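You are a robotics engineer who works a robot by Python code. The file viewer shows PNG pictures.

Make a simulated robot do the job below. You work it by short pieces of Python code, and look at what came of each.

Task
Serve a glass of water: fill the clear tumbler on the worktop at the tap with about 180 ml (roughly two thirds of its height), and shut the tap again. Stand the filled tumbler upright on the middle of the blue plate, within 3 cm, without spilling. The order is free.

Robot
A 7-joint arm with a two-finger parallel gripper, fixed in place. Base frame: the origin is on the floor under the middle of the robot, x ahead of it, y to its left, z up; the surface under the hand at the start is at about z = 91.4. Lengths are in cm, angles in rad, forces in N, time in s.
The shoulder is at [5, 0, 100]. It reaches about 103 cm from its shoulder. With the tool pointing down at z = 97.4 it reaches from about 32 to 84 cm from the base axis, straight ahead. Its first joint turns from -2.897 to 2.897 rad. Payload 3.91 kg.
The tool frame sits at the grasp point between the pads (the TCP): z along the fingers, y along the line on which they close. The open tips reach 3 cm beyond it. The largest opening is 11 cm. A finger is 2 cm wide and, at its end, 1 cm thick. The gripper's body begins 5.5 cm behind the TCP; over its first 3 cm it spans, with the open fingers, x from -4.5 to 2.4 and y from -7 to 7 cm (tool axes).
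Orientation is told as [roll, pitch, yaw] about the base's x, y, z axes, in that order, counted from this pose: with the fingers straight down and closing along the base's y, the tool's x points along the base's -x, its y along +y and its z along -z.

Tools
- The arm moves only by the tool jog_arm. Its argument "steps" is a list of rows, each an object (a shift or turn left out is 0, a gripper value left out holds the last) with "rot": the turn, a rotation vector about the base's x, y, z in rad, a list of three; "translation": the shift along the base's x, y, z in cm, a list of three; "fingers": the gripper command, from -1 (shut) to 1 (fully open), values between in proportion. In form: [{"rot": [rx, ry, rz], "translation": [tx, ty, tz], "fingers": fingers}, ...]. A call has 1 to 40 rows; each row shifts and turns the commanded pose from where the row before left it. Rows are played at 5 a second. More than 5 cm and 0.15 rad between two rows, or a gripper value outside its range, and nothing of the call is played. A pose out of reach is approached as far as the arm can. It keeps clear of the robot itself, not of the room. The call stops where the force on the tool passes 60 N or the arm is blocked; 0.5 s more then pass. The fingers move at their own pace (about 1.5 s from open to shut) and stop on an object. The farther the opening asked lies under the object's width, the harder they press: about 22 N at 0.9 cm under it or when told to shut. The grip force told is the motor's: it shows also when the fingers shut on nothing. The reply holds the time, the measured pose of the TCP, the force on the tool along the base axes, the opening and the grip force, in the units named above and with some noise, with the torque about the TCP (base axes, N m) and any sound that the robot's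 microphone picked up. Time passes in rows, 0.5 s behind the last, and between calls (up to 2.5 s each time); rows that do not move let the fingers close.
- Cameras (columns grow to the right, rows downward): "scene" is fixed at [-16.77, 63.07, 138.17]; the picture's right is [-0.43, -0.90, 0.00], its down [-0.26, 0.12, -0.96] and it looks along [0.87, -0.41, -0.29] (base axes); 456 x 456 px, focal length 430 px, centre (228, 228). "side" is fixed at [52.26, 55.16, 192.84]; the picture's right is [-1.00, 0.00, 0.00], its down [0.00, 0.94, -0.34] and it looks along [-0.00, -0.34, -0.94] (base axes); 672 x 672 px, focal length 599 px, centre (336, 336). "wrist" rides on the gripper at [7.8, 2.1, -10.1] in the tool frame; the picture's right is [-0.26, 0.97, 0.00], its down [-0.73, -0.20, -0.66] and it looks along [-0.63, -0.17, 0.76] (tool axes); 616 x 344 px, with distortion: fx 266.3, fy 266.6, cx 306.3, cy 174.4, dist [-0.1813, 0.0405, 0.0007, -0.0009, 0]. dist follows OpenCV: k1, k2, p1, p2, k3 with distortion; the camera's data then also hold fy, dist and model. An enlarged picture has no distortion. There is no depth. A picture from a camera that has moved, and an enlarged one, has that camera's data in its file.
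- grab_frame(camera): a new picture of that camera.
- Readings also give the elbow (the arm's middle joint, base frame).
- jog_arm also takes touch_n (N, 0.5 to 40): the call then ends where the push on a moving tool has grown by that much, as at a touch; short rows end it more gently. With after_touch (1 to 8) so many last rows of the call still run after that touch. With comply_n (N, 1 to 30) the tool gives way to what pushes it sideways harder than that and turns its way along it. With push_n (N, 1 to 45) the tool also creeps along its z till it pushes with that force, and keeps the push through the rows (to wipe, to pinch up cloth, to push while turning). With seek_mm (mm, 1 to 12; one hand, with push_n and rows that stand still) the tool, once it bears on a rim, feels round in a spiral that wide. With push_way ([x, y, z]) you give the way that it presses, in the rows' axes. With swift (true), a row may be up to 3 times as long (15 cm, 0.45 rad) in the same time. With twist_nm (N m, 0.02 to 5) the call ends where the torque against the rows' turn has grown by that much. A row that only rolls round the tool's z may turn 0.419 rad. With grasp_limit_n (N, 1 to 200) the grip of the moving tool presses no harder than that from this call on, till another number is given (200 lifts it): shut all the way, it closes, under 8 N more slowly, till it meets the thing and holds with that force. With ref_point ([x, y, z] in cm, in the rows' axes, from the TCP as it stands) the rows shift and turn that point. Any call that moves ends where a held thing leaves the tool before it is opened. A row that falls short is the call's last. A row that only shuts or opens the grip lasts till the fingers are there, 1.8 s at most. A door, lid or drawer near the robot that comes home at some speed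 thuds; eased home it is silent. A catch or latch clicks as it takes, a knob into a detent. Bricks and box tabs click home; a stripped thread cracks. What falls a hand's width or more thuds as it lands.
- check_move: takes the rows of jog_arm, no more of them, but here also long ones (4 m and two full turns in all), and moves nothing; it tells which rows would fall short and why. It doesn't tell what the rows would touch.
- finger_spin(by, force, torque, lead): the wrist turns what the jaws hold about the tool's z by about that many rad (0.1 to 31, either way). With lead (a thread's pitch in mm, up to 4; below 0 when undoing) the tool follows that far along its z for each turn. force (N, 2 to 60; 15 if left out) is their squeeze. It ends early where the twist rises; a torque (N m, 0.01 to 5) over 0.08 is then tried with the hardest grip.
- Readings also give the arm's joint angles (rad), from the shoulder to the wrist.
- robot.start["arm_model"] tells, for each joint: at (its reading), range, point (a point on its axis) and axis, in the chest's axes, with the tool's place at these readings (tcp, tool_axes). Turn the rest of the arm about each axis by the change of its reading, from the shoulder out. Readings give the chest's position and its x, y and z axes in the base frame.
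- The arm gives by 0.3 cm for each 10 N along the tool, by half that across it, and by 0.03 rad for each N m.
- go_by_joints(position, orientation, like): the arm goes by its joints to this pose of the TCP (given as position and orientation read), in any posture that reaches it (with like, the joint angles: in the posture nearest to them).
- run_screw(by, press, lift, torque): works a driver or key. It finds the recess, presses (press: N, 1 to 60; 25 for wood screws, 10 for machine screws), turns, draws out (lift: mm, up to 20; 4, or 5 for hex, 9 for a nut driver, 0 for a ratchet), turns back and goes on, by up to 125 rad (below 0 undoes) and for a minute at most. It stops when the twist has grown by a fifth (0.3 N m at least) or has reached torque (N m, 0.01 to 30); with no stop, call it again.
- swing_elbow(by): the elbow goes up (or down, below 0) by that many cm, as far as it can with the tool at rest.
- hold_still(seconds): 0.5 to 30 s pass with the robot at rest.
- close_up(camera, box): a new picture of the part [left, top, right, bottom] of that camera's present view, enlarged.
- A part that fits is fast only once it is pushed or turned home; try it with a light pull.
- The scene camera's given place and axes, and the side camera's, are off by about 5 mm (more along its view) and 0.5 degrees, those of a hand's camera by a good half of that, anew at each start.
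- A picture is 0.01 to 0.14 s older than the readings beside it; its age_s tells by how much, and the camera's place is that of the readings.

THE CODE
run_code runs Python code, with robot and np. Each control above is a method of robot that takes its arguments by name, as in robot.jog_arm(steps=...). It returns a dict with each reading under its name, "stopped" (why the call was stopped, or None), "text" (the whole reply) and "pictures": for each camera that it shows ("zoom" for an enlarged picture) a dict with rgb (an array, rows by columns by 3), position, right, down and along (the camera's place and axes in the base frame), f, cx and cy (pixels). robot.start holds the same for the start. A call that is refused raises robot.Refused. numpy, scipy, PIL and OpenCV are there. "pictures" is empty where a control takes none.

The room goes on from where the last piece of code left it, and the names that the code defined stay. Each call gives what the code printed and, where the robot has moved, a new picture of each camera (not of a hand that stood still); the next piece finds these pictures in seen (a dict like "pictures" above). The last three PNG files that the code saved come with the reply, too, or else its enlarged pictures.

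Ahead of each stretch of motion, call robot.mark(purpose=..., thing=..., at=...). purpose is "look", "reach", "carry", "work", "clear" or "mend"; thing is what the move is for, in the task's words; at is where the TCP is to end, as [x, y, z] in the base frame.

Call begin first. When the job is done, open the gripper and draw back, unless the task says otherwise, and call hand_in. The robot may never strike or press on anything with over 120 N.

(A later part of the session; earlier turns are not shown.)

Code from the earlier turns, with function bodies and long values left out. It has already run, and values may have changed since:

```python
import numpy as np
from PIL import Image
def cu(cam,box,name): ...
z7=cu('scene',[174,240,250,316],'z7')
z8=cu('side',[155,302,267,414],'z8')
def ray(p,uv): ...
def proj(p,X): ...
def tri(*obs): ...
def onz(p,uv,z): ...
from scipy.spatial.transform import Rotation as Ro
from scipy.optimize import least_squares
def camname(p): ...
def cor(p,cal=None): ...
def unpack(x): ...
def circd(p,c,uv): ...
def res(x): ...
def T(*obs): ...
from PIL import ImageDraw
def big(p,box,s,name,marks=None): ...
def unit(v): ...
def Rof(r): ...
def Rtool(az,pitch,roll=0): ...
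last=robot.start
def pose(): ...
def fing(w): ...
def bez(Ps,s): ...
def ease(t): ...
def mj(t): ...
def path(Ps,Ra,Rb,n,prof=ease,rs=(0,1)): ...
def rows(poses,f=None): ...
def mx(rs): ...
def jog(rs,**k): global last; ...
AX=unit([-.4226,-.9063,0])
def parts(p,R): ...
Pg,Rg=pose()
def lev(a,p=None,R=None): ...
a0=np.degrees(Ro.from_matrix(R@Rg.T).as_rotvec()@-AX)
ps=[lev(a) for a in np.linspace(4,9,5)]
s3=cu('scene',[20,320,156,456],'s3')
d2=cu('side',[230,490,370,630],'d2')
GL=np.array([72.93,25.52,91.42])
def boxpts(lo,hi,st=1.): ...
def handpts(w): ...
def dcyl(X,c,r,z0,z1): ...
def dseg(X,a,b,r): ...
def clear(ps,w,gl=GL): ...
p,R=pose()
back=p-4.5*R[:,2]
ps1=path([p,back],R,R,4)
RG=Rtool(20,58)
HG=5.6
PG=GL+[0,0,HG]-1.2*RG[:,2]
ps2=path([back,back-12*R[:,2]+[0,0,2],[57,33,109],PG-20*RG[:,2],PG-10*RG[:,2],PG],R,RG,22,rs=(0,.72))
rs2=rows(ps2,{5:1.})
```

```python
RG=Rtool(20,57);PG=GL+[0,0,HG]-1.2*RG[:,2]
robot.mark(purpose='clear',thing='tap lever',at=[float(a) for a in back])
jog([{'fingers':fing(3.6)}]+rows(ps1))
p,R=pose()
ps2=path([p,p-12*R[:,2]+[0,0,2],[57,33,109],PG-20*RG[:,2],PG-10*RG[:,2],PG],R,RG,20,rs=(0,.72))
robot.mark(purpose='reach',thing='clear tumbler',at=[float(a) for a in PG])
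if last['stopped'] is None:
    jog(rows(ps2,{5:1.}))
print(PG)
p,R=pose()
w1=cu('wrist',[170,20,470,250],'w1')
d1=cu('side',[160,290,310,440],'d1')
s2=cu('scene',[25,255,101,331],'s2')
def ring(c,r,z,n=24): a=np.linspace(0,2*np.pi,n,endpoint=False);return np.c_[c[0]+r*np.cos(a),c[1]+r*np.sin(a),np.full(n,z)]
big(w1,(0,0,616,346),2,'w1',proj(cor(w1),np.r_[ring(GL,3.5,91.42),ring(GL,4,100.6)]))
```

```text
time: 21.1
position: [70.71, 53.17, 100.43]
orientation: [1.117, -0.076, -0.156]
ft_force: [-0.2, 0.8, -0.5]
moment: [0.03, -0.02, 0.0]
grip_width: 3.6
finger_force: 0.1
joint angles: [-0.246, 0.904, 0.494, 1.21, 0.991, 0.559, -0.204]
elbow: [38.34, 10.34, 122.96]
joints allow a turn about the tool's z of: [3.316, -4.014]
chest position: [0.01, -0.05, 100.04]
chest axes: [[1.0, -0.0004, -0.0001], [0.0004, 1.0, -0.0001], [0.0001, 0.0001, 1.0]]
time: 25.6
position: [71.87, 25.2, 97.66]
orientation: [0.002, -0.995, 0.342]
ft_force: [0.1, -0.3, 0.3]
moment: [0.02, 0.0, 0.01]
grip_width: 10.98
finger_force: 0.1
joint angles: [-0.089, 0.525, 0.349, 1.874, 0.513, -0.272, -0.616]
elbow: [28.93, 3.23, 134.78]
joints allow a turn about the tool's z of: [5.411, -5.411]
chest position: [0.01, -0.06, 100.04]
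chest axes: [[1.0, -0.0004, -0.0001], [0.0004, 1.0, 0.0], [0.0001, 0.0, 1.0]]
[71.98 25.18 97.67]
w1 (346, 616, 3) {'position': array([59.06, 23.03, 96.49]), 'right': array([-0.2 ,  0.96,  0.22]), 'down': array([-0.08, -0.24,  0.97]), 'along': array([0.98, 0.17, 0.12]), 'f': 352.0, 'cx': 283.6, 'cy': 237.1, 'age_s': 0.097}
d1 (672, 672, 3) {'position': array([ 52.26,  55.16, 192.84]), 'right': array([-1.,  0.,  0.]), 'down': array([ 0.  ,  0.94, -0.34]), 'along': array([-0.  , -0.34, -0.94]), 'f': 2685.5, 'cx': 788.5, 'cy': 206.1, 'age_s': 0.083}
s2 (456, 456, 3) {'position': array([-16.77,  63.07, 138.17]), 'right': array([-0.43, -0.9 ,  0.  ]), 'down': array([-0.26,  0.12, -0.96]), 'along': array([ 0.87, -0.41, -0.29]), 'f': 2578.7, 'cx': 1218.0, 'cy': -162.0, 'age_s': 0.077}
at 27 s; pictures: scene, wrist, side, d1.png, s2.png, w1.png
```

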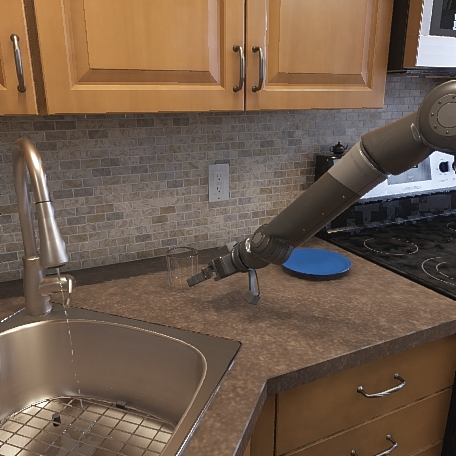

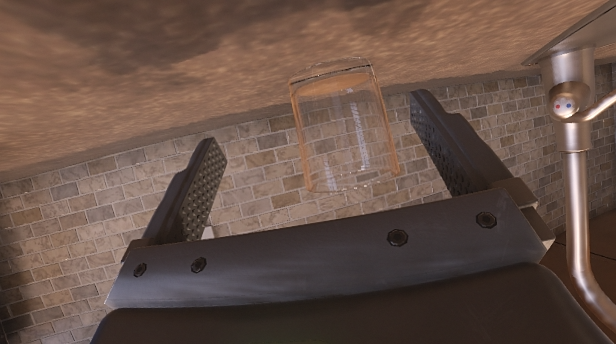

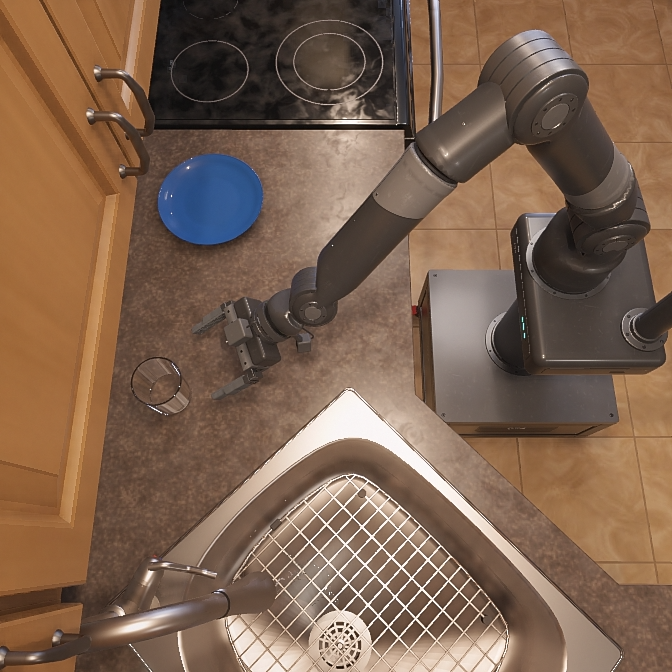

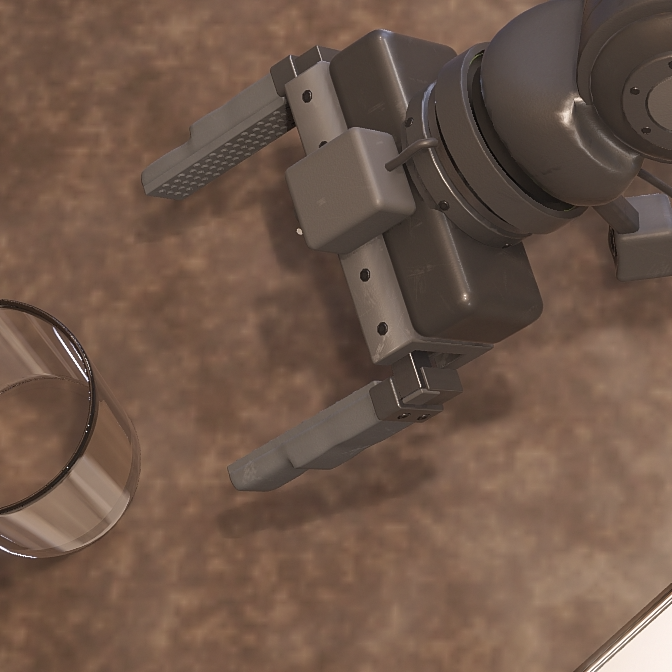

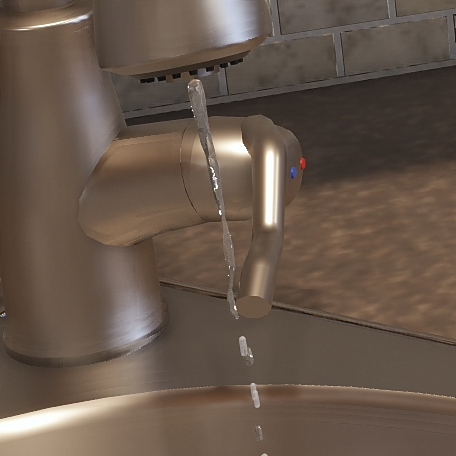

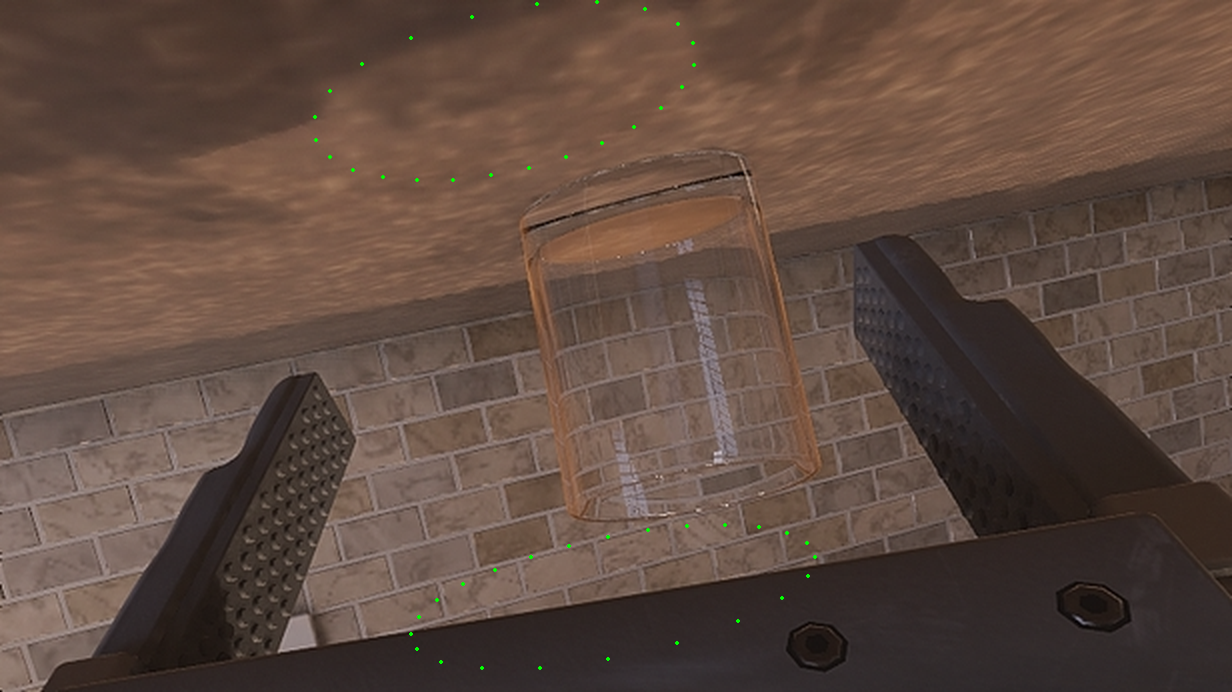

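```python
g1=cu('scene',[145,232,221,308],'g1')
g2=cu('side',[105,330,217,442],'g2')
g3=cu('wrist',[260,45,430,205],'g3')
```

```text
g1 (456, 456, 3) {'position': array([-16.77,  63.07, 138.17]), 'right': array([-0.43, -0.9 ,  0.  ]), 'down': array([-0.26,  0.12, -0.96]), 'along': array([ 0.87, -0.41, -0.29]), 'f': 2578.7, 'cx': 498.0, 'cy': -24.0, 'age_s': 0.077}
g2 (672, 672, 3) {'position': array([ 52.26,  55.16, 192.84]), 'right': array([-1.,  0.,  0.]), 'down': array([ 0.  ,  0.94, -0.34]), 'along': array([-0.  , -0.34, -0.94]), 'f': 3596.6, 'cx': 1386.0, 'cy': 36.0, 'age_s': 0.1}
g3 (346, 616, 3) {'position': array([59.05, 23.03, 96.5 ]), 'right': array([-0.2 ,  0.96,  0.22]), 'down': array([-0.08, -0.24,  0.97]), 'along': array([0.98, 0.17, 0.12]), 'f': 531.0, 'cx': 221.0, 'cy': 282.7, 'age_s': 0.078}
at 32 s; pictures: g1.png, g2.png, g3.png
```

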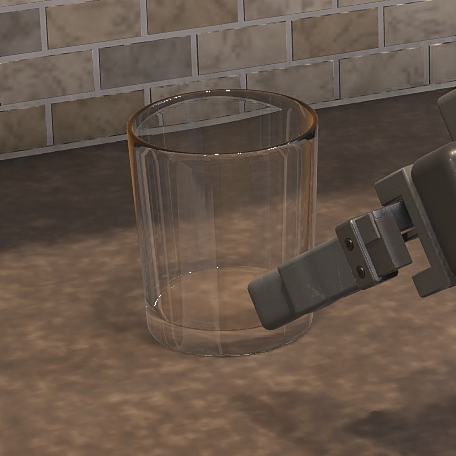

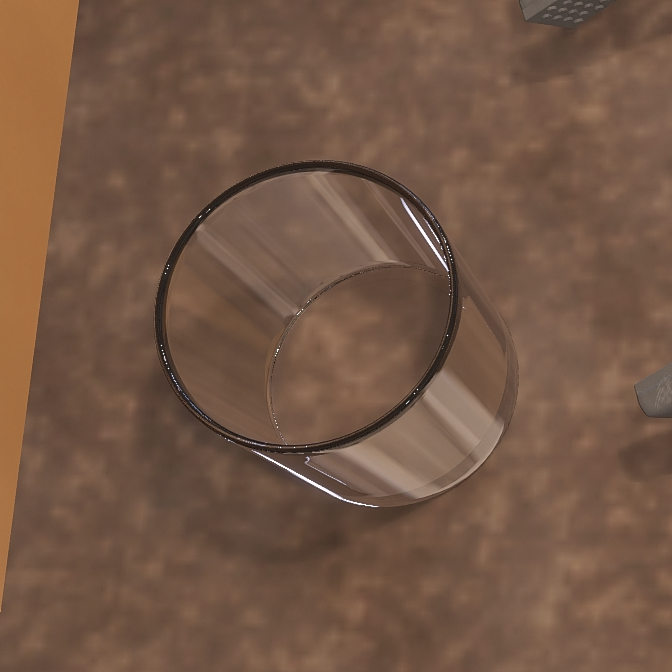

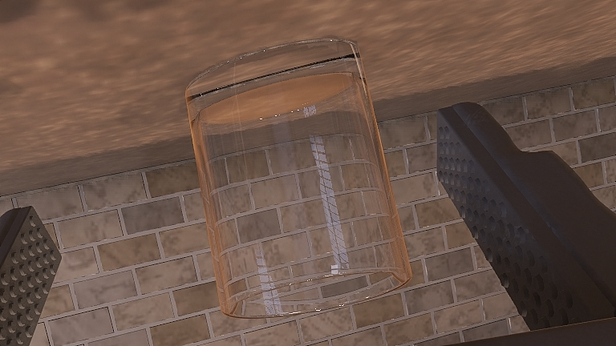

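```python
obs_r=[(g1,[(127,127),(319,120),(222,89),(222,155)]),(g2,[(154,325),(461,290),(322,160),(295,453)]),(g3,[(412,280),(223,311),(320,312)])]
obs_b=[(g1,[(230,357),(170,348)]),(g2,[(385,507),(518,370),(485,464)]),(g3,[(270,47),(357,43),(187,92)])]
def rr(x):
    r=[]
    for p,uv in obs_r:r+=list(circd(cor(p),[x[0],x[1],x[2],x[3]],uv))
    for p,uv in obs_b:r+=list(circd(cor(p),[x[0],x[1],x[4],x[5]],uv))
    return r
so=least_squares(rr,[81,30,100.6,4,91.42,3.5]);print(so.x,so.fun)
GL=np.array([so.x[0],so.x[1],91.42])
p,R=pose()
print('glass in tool',R.T@(GL+[0,0,HG]-p))
RG=Rtool(27,57);PG=GL+[0,0,HG]-1.3*RG[:,2]
ps=path([p,PG],R,RG,10,rs=(0,.5))
clear(ps,11,GL)
```

```text
[ 80.71  30.23 100.69   4.01  91.37   3.41] [-1.12  0.99 -1.14  0.87  1.63 -0.74  1.07 -3.18 -3.02  1.36  1.97 -1.45
 -1.82 -0.85 -0.86 -1.28  0.69  6.48 -1.65]
glass in tool [-4.92  1.76  8.75]
tcp | glass spout stream lever counter plate
0 [71.87 25.2  97.66] [ 3.9  27.69 28.64 24.73  1.64 16.29]
1 [72.06 25.31 97.66] [ 3.81 27.66 28.59 24.59  1.65 16.34]
2 [72.62 25.63 97.67] [ 3.52 27.56 28.43 24.2   1.65 16.51]
3 [73.49 26.13 97.67] [ 3.06 27.38 28.21 23.61  1.66 16.74]
4 [74.59 26.77 97.68] [ 2.46 27.13 27.99 22.88  1.67 17.08]
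5 [75.8  27.47 97.69] [ 1.86 26.82 27.81 22.09  1.68 17.59]
6 [77.02 28.17 97.7 ] [ 1.46 26.5  27.7  21.35  1.69 18.2 ]
7 [78.12 28.8  97.71] [ 1.4  26.23 27.64 20.74  1.7  18.65]
8 [78.99 29.3  97.72] [ 1.46 26.04 27.59 20.29  1.71 18.98]
9 [79.55 29.62 97.73] [ 1.49 25.94 27.55 20.03  1.71 19.1 ]
10 [79.74 29.74 97.73] [ 1.5  25.91 27.54 19.94  1.71 19.14]
at 32 s; pictures: none, as the robot has not moved
```

```python
p,R=pose()
ps=path([p,PG],R,RG,12,rs=(0,.5))
robot.mark(purpose='mend',thing='clear tumbler',at=[float(a) for a in PG])
jog(rows(ps))
d1=cu('side',[105,310,255,460],'d1')
w1=cu('wrist',[170,0,470,250],'w1')
big(w1,(0,0,616,346),2,'w1',proj(cor(w1),np.r_[ring(GL,3.45,91.42),ring(GL,4,100.65)]))
```

```text
time: 34.5
position: [79.66, 29.77, 97.82]
orientation: [-0.002, -0.993, 0.481]
ft_force: [-0.8, 0.3, -0.3]
moment: [0.01, 0.02, -0.01]
grip_width: 10.98
finger_force: 0.1
joint angles: [-0.134, 0.696, 0.319, 1.555, 0.407, -0.079, -0.63]
elbow: [34.38, 5.06, 129.45]
joints allow a turn about the tool's z of: [5.76, -5.585]
chest position: [0.01, -0.05, 100.04]
chest axes: [[1.0, -0.0004, -0.0001], [0.0004, 1.0, -0.0001], [0.0001, 0.0001, 1.0]]
d1 (672, 672, 3) {'position': array([ 52.26,  55.16, 192.84]), 'right': array([-1.,  0.,  0.]), 'down': array([ 0.  ,  0.94, -0.34]), 'along': array([-0.  , -0.34, -0.94]), 'f': 2685.5, 'cx': 1034.9, 'cy': 116.5, 'age_s': 0.073}
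w1 (346, 616, 3) {'position': array([67.47, 25.77, 96.68]), 'right': array([-0.32,  0.92,  0.21]), 'down': array([-0.05, -0.24,  0.97]), 'along': array([0.95, 0.3 , 0.12]), 'f': 318.9, 'cx': 285.4, 'cy': 247.3, 'age_s': 0.098}
at 36 s; pictures: scene, wrist, side, d1.png, w1.png
```

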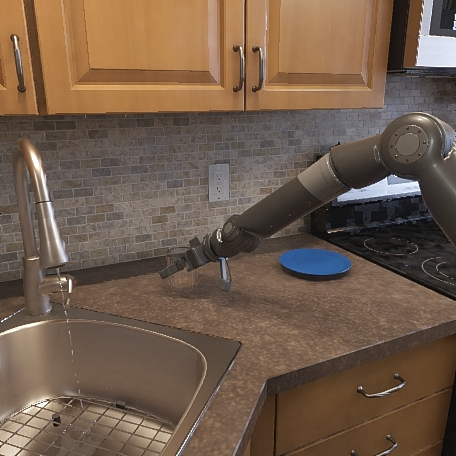

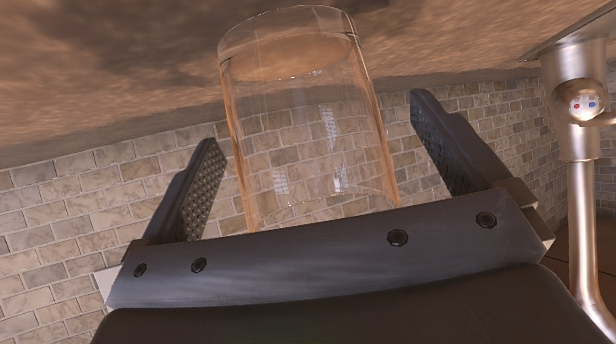

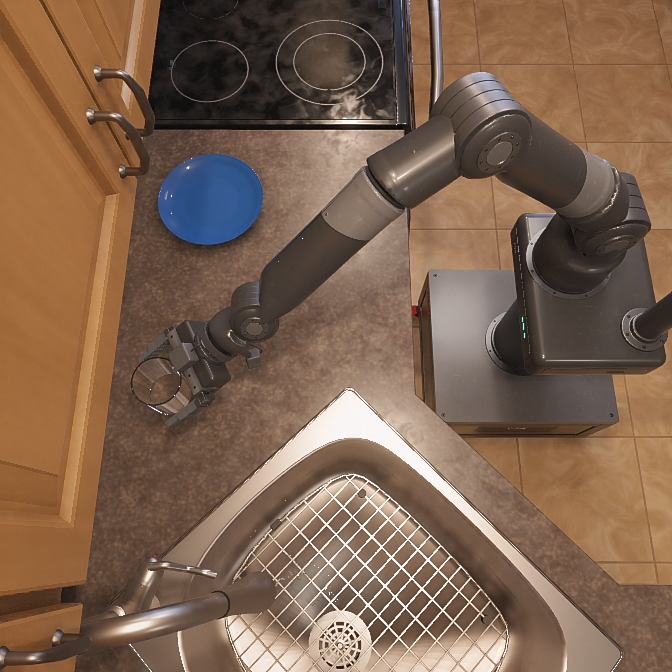

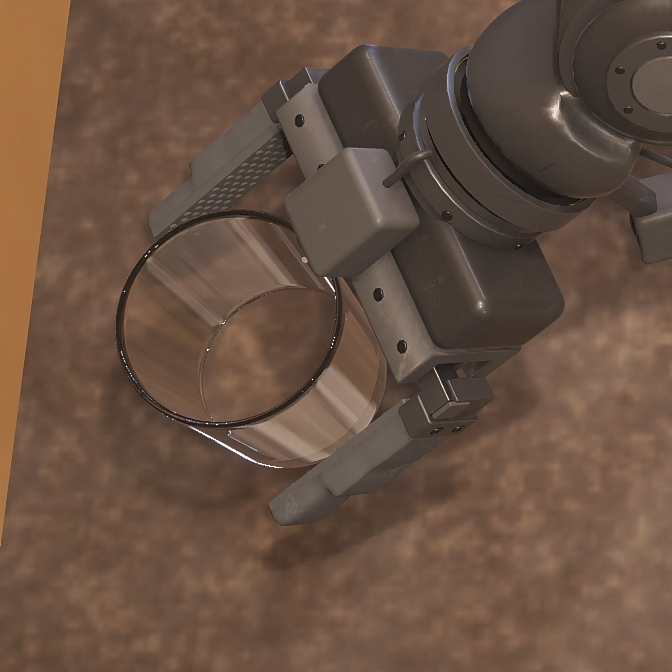

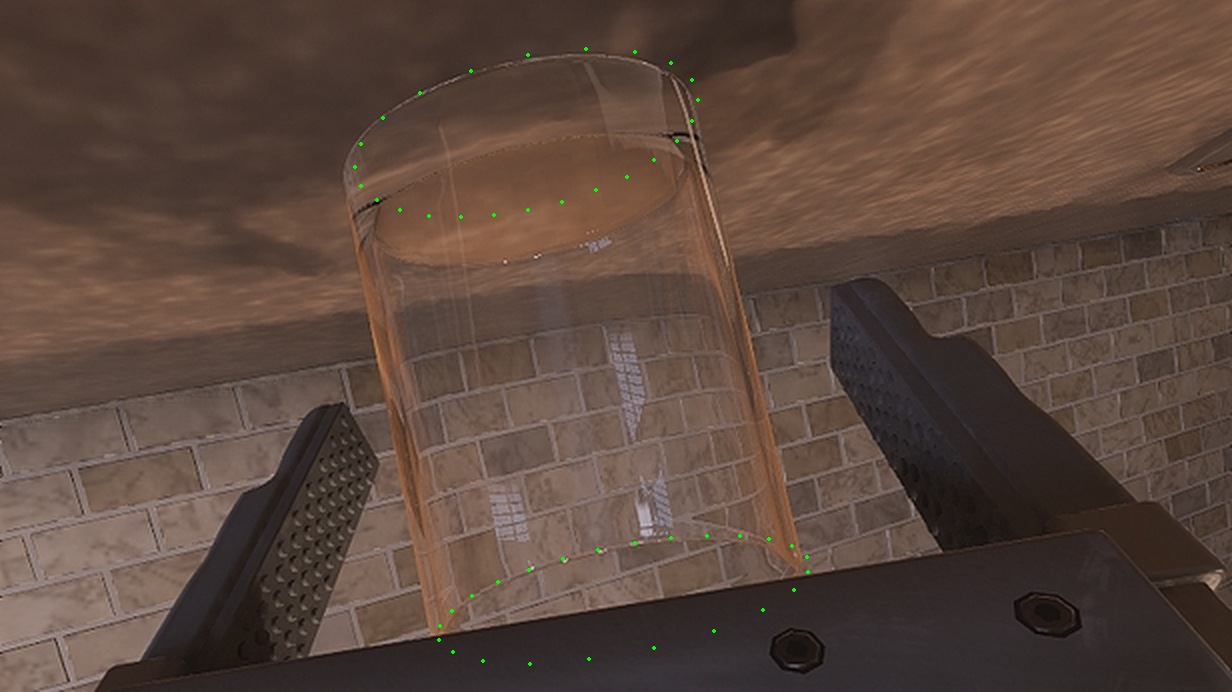

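```python
robot.mark(purpose='reach',thing='clear tumbler',at=[float(a) for a in PG])
jog([{'fingers':-1}],grasp_limit_n=20)
p,R=pose()
GB=R.T@(GL-p);GB[1]=0;GU=R.T@[0,0,1.];Rgr=R.copy();print(GB,GU)
def Rz(a):return Ro.from_euler('z',a,degrees=True).as_matrix()
def held(ps):return [(b-R@GB,R) for b,R in ps]
RF=Rz(33)@Rgr
BF=np.array([61.1,59.8,93.3])
b0=p+R@GB
psc=held(path([b0,b0+[0,0,9],[66,38,98],[56.5,48,94],BF-[2.5,5.5,0],BF],R,RF,20,rs=(.1,.85)))
print(mx(rows(psc)))
clear(psc,7.6,np.array([0,0,0.]))
w1=cu('wrist',[170,0,470,250],'w1')
big(w1,(0,0,616,346),2,'w1',proj(cor(w1),np.r_[ring(b0,3.45,91.42),ring(b0,4,100.65)]))
```

```text
time: 37.8
position: [79.68, 29.81, 97.77]
orientation: [0.0, -0.994, 0.477]
ft_force: [-1.0, -0.1, 1.5]
mean force: [-0.33, -0.13, 0.42]
moment: [0.01, 0.0, 0.01]
grip_width: 7.63
finger_force: 21.8
joint angles: [-0.133, 0.696, 0.321, 1.557, 0.407, -0.077, -0.628]
elbow: [34.53, 5.06, 129.96]
joints allow a turn about the tool's z of: [5.76, -5.585]
chest position: [0.01, -0.06, 100.04]
chest axes: [[1.0, -0.0004, 0.0], [0.0004, 1.0, 0.0], [0.0, 0.0, 1.0]]
[4.72 0.   4.39] [-0.84  0.   -0.55]
(np.float64(4.056836735091695), np.float64(0.06020407292032659), 20)
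tcp | glass spout stream lever counter plate
0 [79.68 29.81 97.77] [107.42  26.57  28.6   21.44   1.77  19.16]
1 [79.67 29.81 98.04] [107.64  26.51  28.59  21.42   2.04  19.29]
2 [79.6  29.86 98.8 ] [108.22  26.32  28.52  21.32   2.8   19.72]
3 [79.28 30.02 99.9 ] [108.97  25.91  28.26  21.08   3.9   20.43]
4 [ 78.52  30.44 101.11] [109.62  25.19  27.65  20.6    5.11  21.4 ]
5 [ 77.16  31.23 102.21] [109.95  24.03  26.54  19.82   6.21  22.66]
6 [ 75.12  32.51 103.01] [109.82  22.38  24.59  18.76   7.01  24.21]
7 [ 72.49  34.3  103.4 ] [109.23  19.79  21.88  17.62   7.4   26.1 ]
8 [ 69.5   36.58 103.38] [108.28  16.88  18.67  16.36   7.37  28.26]
9 [ 66.46  39.24 103.  ] [107.2   14.15  15.17  14.8    7.    30.64]
10 [ 63.69  42.12 102.39] [106.24  11.8   11.94  13.52   6.39  33.09]
11 [ 61.48  45.05 101.7 ] [105.57  10.37   9.3   12.84   5.69  35.36]
12 [ 59.96  47.86 101.04] [105.28   9.79   7.36  11.72   5.03  37.15]
13 [ 59.14  50.43 100.5 ] [105.38   9.37   5.93   9.68   4.49  38.36]
14 [ 58.92  52.68 100.11] [105.78   8.84   4.76   7.8    4.11  39.24]
15 [59.09 54.58 99.86] [106.37   7.19   4.     6.25   3.86  39.96]
16 [59.48 56.12 99.73] [107.01   5.71   3.51   5.06   3.73  40.61]
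17 [59.9  57.31 99.67] [107.6    4.5    2.92   4.25   3.67  41.24]
18 [60.25 58.16 99.65] [108.06   3.63   2.78   3.77   3.65  41.76]
19 [60.47 58.67 99.65] [108.35   3.11   2.72   3.55   3.65  42.07]
20 [60.55 58.84 99.65] [108.45   2.94   2.7    3.46   3.65  42.18]
w1 (346, 616, 3) {'position': array([67.47, 25.73, 96.72]), 'right': array([-0.32,  0.92,  0.21]), 'down': array([-0.04, -0.24,  0.97]), 'along': array([0.95, 0.3 , 0.12]), 'f': 318.9, 'cx': 285.4, 'cy': 247.3, 'age_s': 0.084}
at 38 s; pictures: scene, wrist, side, w1.png
```

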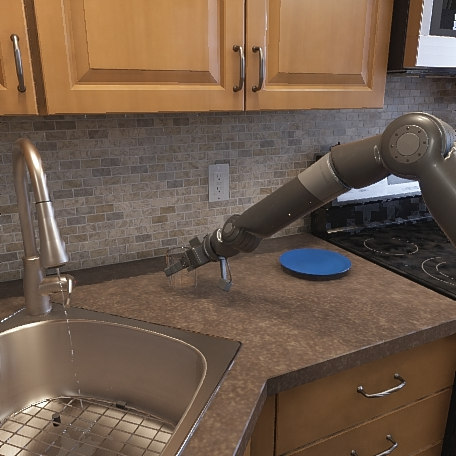

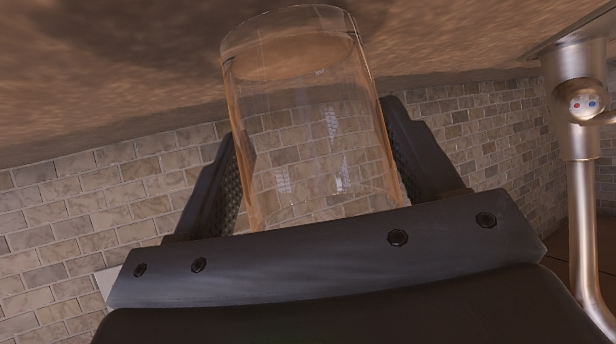

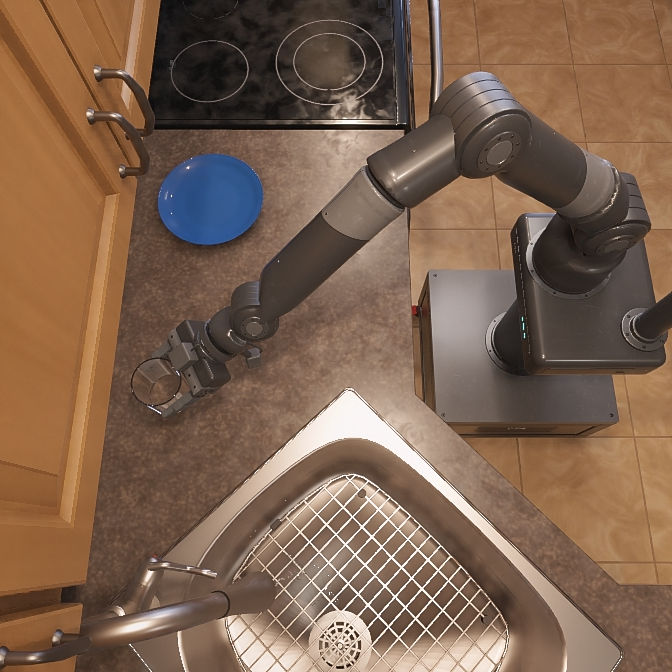

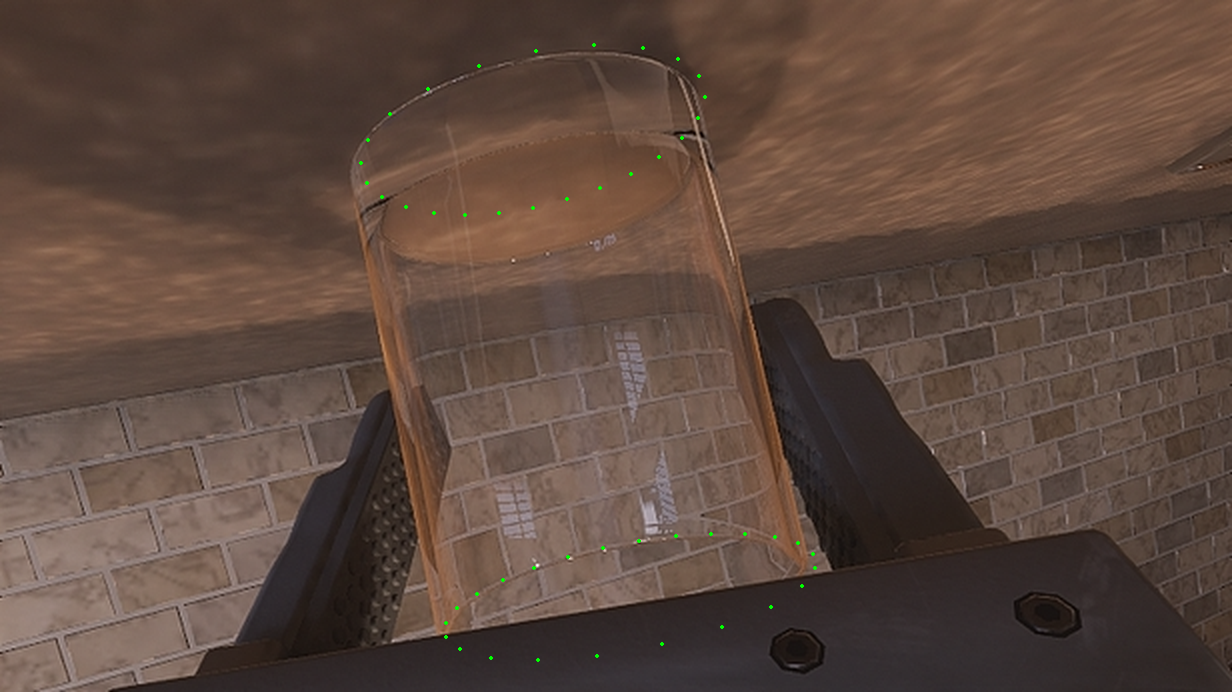

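```python
uv=np.array([(384,222),(692,157),(540,144),(620,132),(460,165),(513,260),(610,234),(440,260)])/2
so=least_squares(lambda x:circd(cor(w1),[b0[0],b0[1],x[0],x[1]],uv),[92.7,3.3]);print('inner floor',so.x[0]-91.42,so.x[1],so.fun)
so=least_squares(lambda x:np.r_[circd(cor(z7),[72.93,25.52,x[0],x[1]],[(228,336),(228,265)]),circd(cor(z8),[72.93,25.52,x[0],x[1]],[(260,400),(385,280),(300,315)])],[92.7,3.3]);print('inner floor',so.x[0]-91.42,so.x[1],so.fun)
so=least_squares(lambda x:circd(cor(z8),[72.93,25.52,100.5,x[0]],[(179,322),(457,297),(325,176),(305,439)]),[3.7]);print('inner rim',so.x,so.fun)
robot.mark(purpose='carry',thing='clear tumbler',at=[float(a) for a in psc[-1][0]])
jog(rows(psc))
robot.mark(purpose='work',thing='clear tumbler under the tap',at=[float(a) for a in psc[-1][0]])
LOG=[]
def shot(cam='wrist',box=[170,0,470,250]):
    r=robot.close_up(camera=cam,box=box);LOG.append(r);print({k:v for k,v in r.items() if k not in('pictures',)});return r['pictures']['zoom']
def scale(w,name):
    p,R=pose();b=p+R@GB;u=R@GU
    c=cor(w);n=c['position']-b;n=unit(n-u*(n@u))
    im=Image.fromarray(w['rgb']).crop((130,0,480,346)).resize((1050,1038),Image.LANCZOS);d=ImageDraw.Draw(im)
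    for h in np.arange(0,8.1,.5):
        x,y=proj(c,b+u*h+n*(3.2+.055*h));x=(x-130)*3;y*=3
        d.line([x-6,y,x+6,y],fill=(0,255,0))
        if h%1==0:d.text((x+10,y-5),str(h),fill=(0,255,0))
    im.save(name+'.png')
w=shot();scale(w,'f1')
s=shot('scene',[25,255,125,355]);Image.fromarray(s['rgb']).save('f2.png')
```

```text
inner floor 1.194439355700041 3.2084208913027683 [ 3.09 -4.31 -0.38  0.43  1.8   1.34  0.23  0.3 ]
inner floor 1.1878265859812274 3.2845034797621393 [ 0.56  1.02 -0.01  1.44 -1.95]
inner rim [3.71] [ 1.38 -0.73  0.26 -0.92]
time: 43.3
position: [60.7, 58.86, 99.69]
orientation: [-0.006, -0.995, 1.055]
ft_force: [0.2, 0.4, -3.1]
moment: [-0.01, 0.02, 0.01]
grip_width: 7.63
finger_force: 21.9
joint angles: [-0.405, 0.731, 0.524, 1.504, 0.248, 0.024, -0.665]
elbow: [32.54, 14.09, 129.01]
joints allow a turn about the tool's z of: [4.712, -3.84]
chest position: [0.01, -0.05, 100.04]
chest axes: [[1.0, -0.0004, -0.0001], [0.0004, 1.0, -0.0001], [0.0001, 0.0001, 1.0]]
{'stopped': None, 'text': '1.20 times; it has an f, cx and cy of its own', '1.20 times; it has an f, cx and cy of its own': ''}
{'stopped': None, 'text': '4.56 times; it has an f, cx and cy of its own', '4.56 times; it has an f, cx and cy of its own': ''}
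at 45 s; pictures: scene, wrist, side, f1.png, f2.png
```

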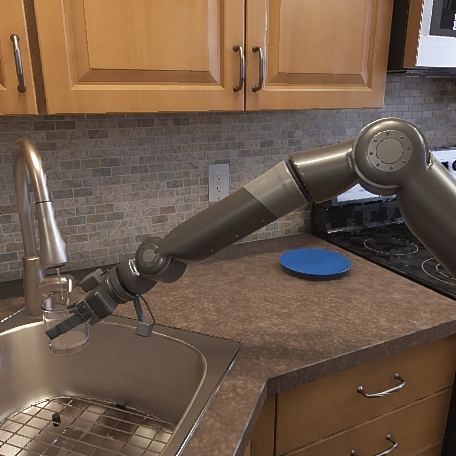

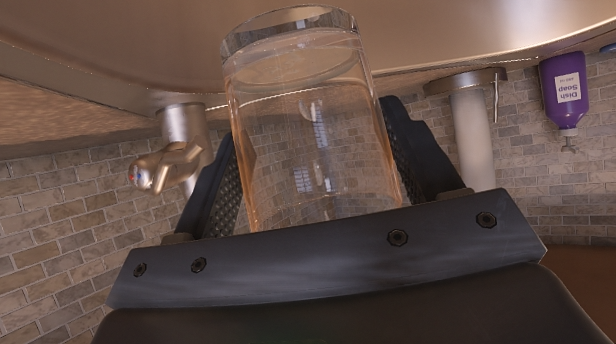

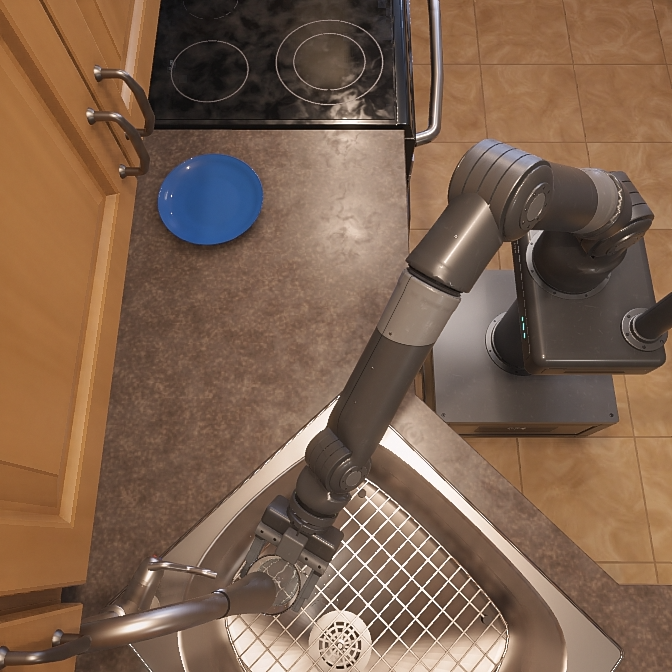

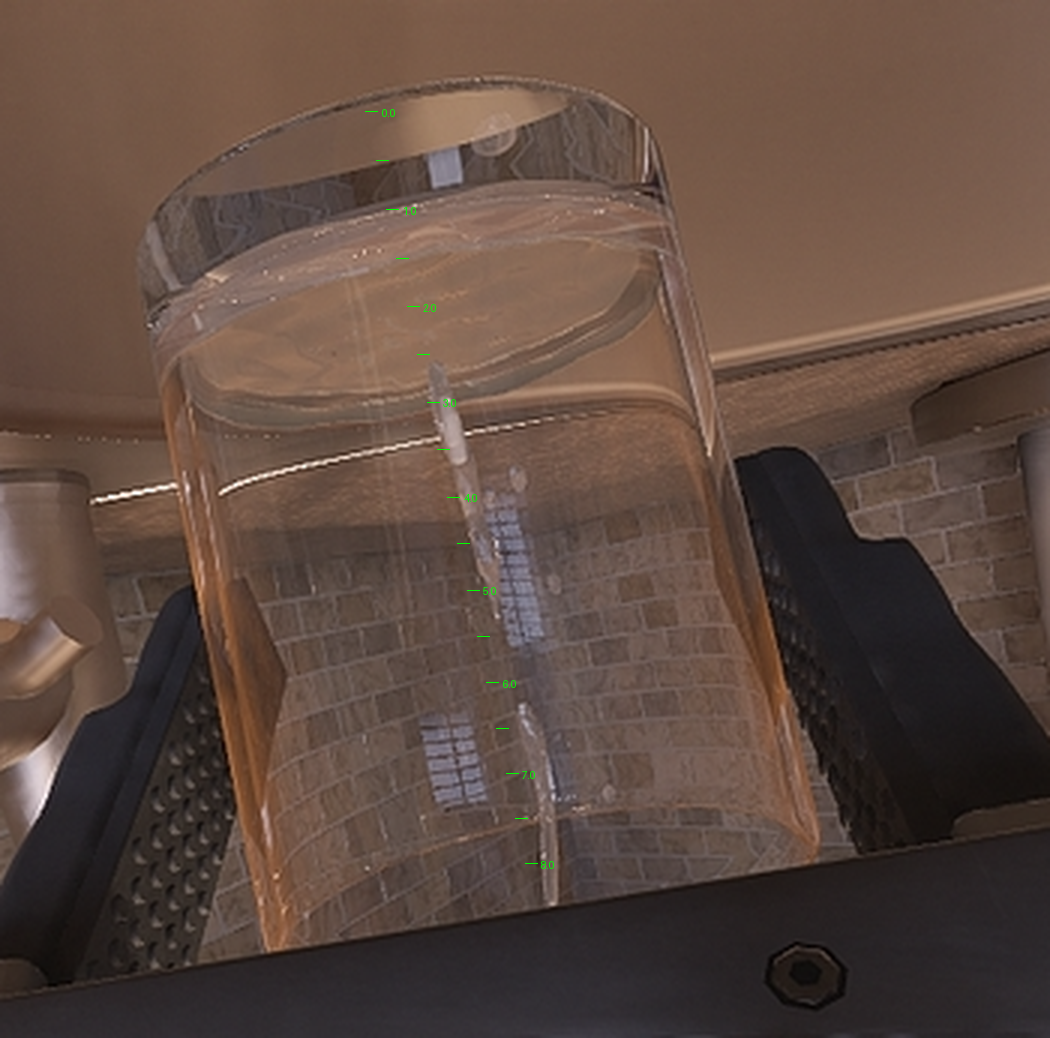

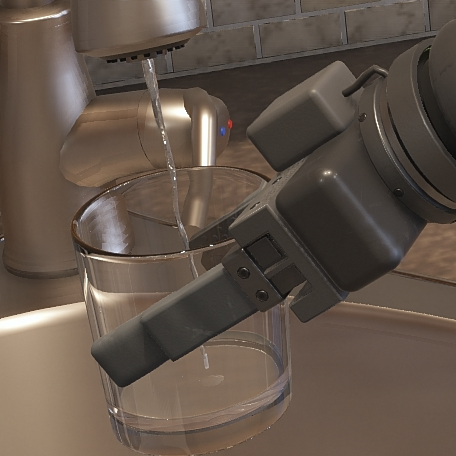

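```python
def vol(h):
    d=h-1.19;r0=3.27;r1=r0+.056*d;return np.pi*d*(r0*r0+r0*r1+r1*r1)/3
print([(h,round(vol(h))) for h in np.arange(2,7.1,.5)])
last=robot.hold_still(seconds=3);print(last['text'])
w=shot();scale(w,'f1')
```

```text
[(np.float64(2.0), 28), (np.float64(2.5), 45), (np.float64(3.0), 63), (np.float64(3.5), 81), (np.float64(4.0), 99), (np.float64(4.5), 118), (np.float64(5.0), 137), (np.float64(5.5), 156), (np.float64(6.0), 175), (np.float64(6.5), 195), (np.float64(7.0), 215)]
time: 51.0
position: [60.68, 58.86, 99.68]
orientation: [-0.005, -0.993, 1.055]
ft_force: [0.0, -0.2, -3.1]
mean force: [0.1, -0.02, -3.24]
moment: [-0.04, 0.06, 0.0]
grip_width: 7.63
finger_force: 22.5
joint angles: [-0.405, 0.731, 0.524, 1.506, 0.248, 0.024, -0.665]
elbow: [32.54, 14.09, 129.01]
chest position: [0.01, -0.05, 100.04]
chest axes: [[1.0, -0.0004, -0.0001], [0.0004, 1.0, -0.0001], [0.0001, 0.0001, 1.0]]
{'stopped': None, 'text': '1.20 times; it has an f, cx and cy of its own', '1.20 times; it has an f, cx and cy of its own': ''}
at 52 s; pictures: scene, wrist, side, f1.png
```

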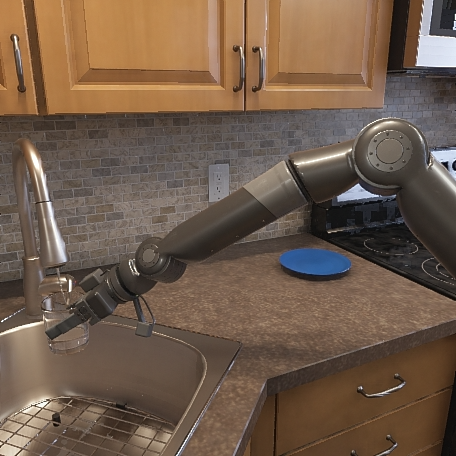

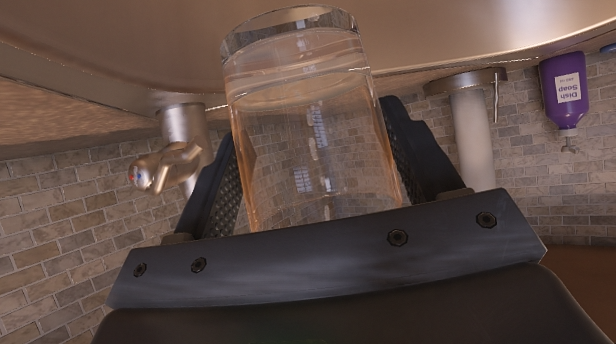

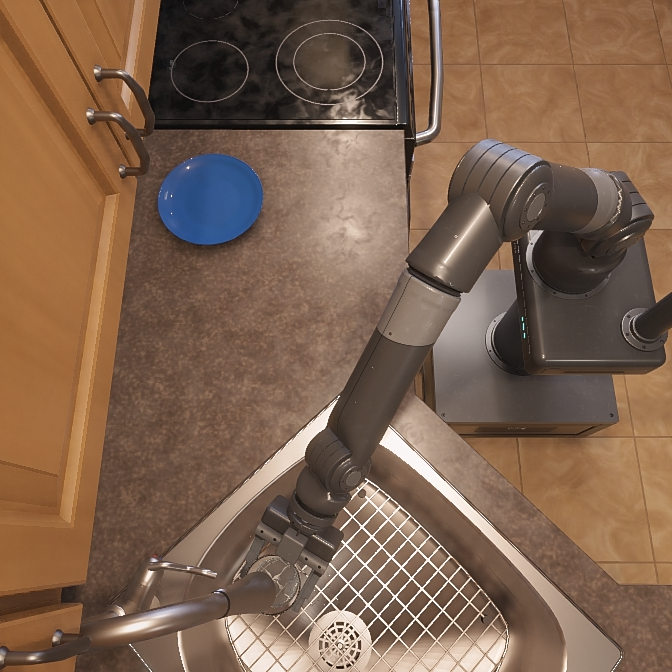

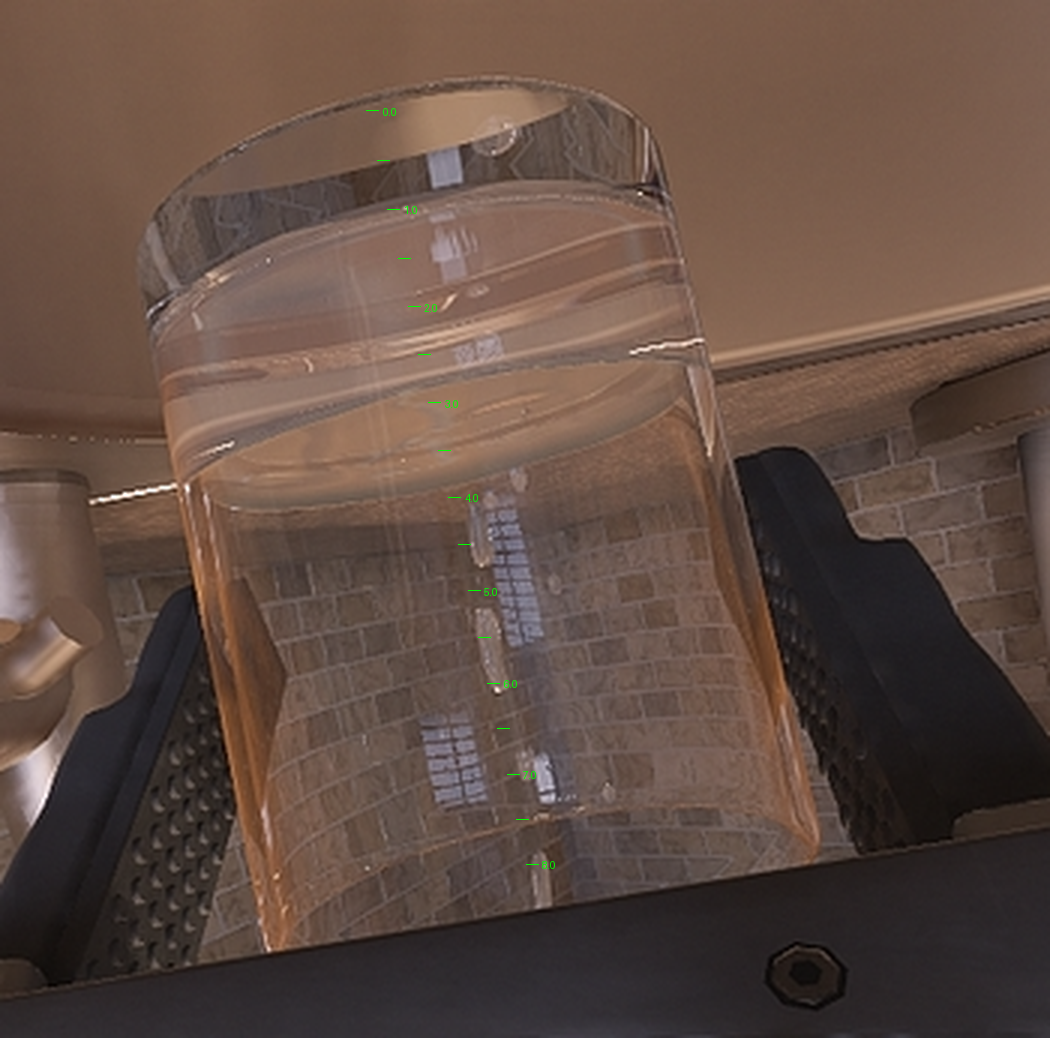

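```python
last=robot.hold_still(seconds=7);print(last['text'])
w=shot();scale(w,'f1')
p,R=pose()
b0=p+R@GB
BP=np.array([76.26,-7.65,93.6])
RP=Rz(-22)@Rgr
psd=held(path([b0,b0-[4,8,0],[54,40,97],[66,12,100],BP+[-1,1,7],BP+[0,0,4],BP],R,RP,34,rs=(.08,.9)))
print(mx(rows(psd)))
Q=np.array([q[0]+q[1]@GB for q in psd]);acc=np.diff(np.r_[Q[:1],Q,Q[-1:]],2,axis=0)/.04
print(np.c_[Q,np.linalg.norm(acc[:,:2],axis=1)])
clear(psd[::2],7.6,np.zeros(3))
```

```text
time: 61.7
position: [60.68, 58.87, 99.66]
orientation: [-0.005, -0.993, 1.055]
ft_force: [-0.2, 0.0, -4.3]
mean force: [0.01, 0.08, -3.57]
moment: [-0.1, 0.03, 0.01]
grip_width: 7.64
finger_force: 21.7
joint angles: [-0.405, 0.731, 0.522, 1.506, 0.248, 0.024, -0.665]
elbow: [32.43, 14.15, 128.88]
chest position: [0.01, -0.05, 100.04]
chest axes: [[1.0, -0.0004, -0.0002], [0.0004, 1.0, -0.0002], [0.0002, 0.0002, 1.0]]
{'stopped': None, 'text': '1.20 times; it has an f, cx and cy of its own', '1.20 times; it has an f, cx and cy of its own': ''}
(np.float64(5.047707053811916), np.float64(0.05392567283081386), 34)
[[61.24 59.82 93.31  2.87]
 [61.19 59.72 93.31  5.77]
 [61.04 59.41 93.31  5.9 ]
 [60.79 58.88 93.33  6.15]
 [60.46 58.12 93.37  6.57]
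 [60.05 57.11 93.45  7.25]
 [59.62 55.82 93.58  8.25]
 [59.19 54.19 93.79  9.56]
 [58.82 52.18 94.07 11.02]
 [58.57 49.75 94.43 12.38]
 [58.52 46.87 94.87 13.32]
 [58.7  43.51 95.37 13.53]
 [59.18 39.69 95.91 12.81]
 [59.96 35.46 96.48 11.07]
 [61.03 30.9  97.04  8.44]
 [62.37 26.12 97.56  5.42]
 [63.91 21.28 98.02  3.86]
 [65.58 16.52 98.38  5.99]
 [67.3  12.   98.63  9.32]
 [68.98  7.85 98.74 12.25]
 [70.55  4.17 98.73 14.29]
 [71.94  1.04 98.57 15.22]
 [73.12 -1.52 98.3  15.04]
 [74.08 -3.52 97.92 13.9 ]
 [74.82 -5.01 97.45 12.05]
 [75.36 -6.06 96.93  9.79]
 [75.74 -6.76 96.38  7.43]
 [75.98 -7.19 95.82  5.24]
 [76.12 -7.44 95.29  3.4 ]
 [76.2  -7.56 94.81  2.  ]
 [76.24 -7.62 94.39  1.04]
 [76.25 -7.64 94.05  0.47]
 [76.26 -7.65 93.8   0.17]
 [76.26 -7.65 93.65  0.04]
 [76.26 -7.65 93.6   0.  ]]
tcp | glass spout stream lever counter plate
0 [60.68 58.87 99.66] [108.53   2.84   2.81   3.34   3.66  42.23]
1 [60.48 58.46 99.66] [108.28   3.27   2.84   3.55   3.66  41.98]
2 [59.89 57.18 99.72] [107.58   4.6    3.02   4.32   3.72  41.31]
3 [59.02 54.89 99.93] [106.51   6.95   3.96   6.18   3.93  40.46]
4 [ 58.18  51.28 100.42] [105.22   9.52   6.05   9.5    4.42  39.3 ]
5 [ 57.82  46.01 101.22] [103.9   11.38  10.02  14.38   5.21  37.18]
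6 [ 58.41  38.89 102.26] [102.86  15.48  15.92  19.18   6.26  33.07]
7 [ 60.19  30.18 103.39] [102.43  22.47  23.92  25.21   7.38  26.17]
8 [ 63.    20.66 104.37] [102.79  31.33  33.27  33.11   8.36  18.58]
9 [ 66.33  11.47 104.98] [103.8   40.56  42.72  41.06   8.97  11.36]
10 [ 69.52   3.75 105.08] [105.    48.56  50.87  47.97   9.07   9.11]
11 [ 72.06  -1.85 104.65] [105.85  54.45  56.78  53.28   8.64   8.68]
12 [ 73.74  -5.25 103.8 ] [106.08  57.77  60.15  56.65   7.8    7.83]
13 [ 74.64  -6.93 102.73] [105.73  59.32  61.71  58.24   6.72   6.75]
14 [ 75.02  -7.56 101.64] [105.08  59.84  62.21  58.79   5.64   5.67]
15 [ 75.13  -7.72 100.74] [104.42  59.91  62.27  58.91   4.74   4.77]
16 [ 75.15  -7.75 100.15] [103.94  59.93  62.29  58.92   4.15   4.18]
17 [75.16 -7.75 99.95] [103.77  59.94  62.29  58.91   3.95   3.98]
at 62 s; pictures: scene, wrist, side, f1.png
```

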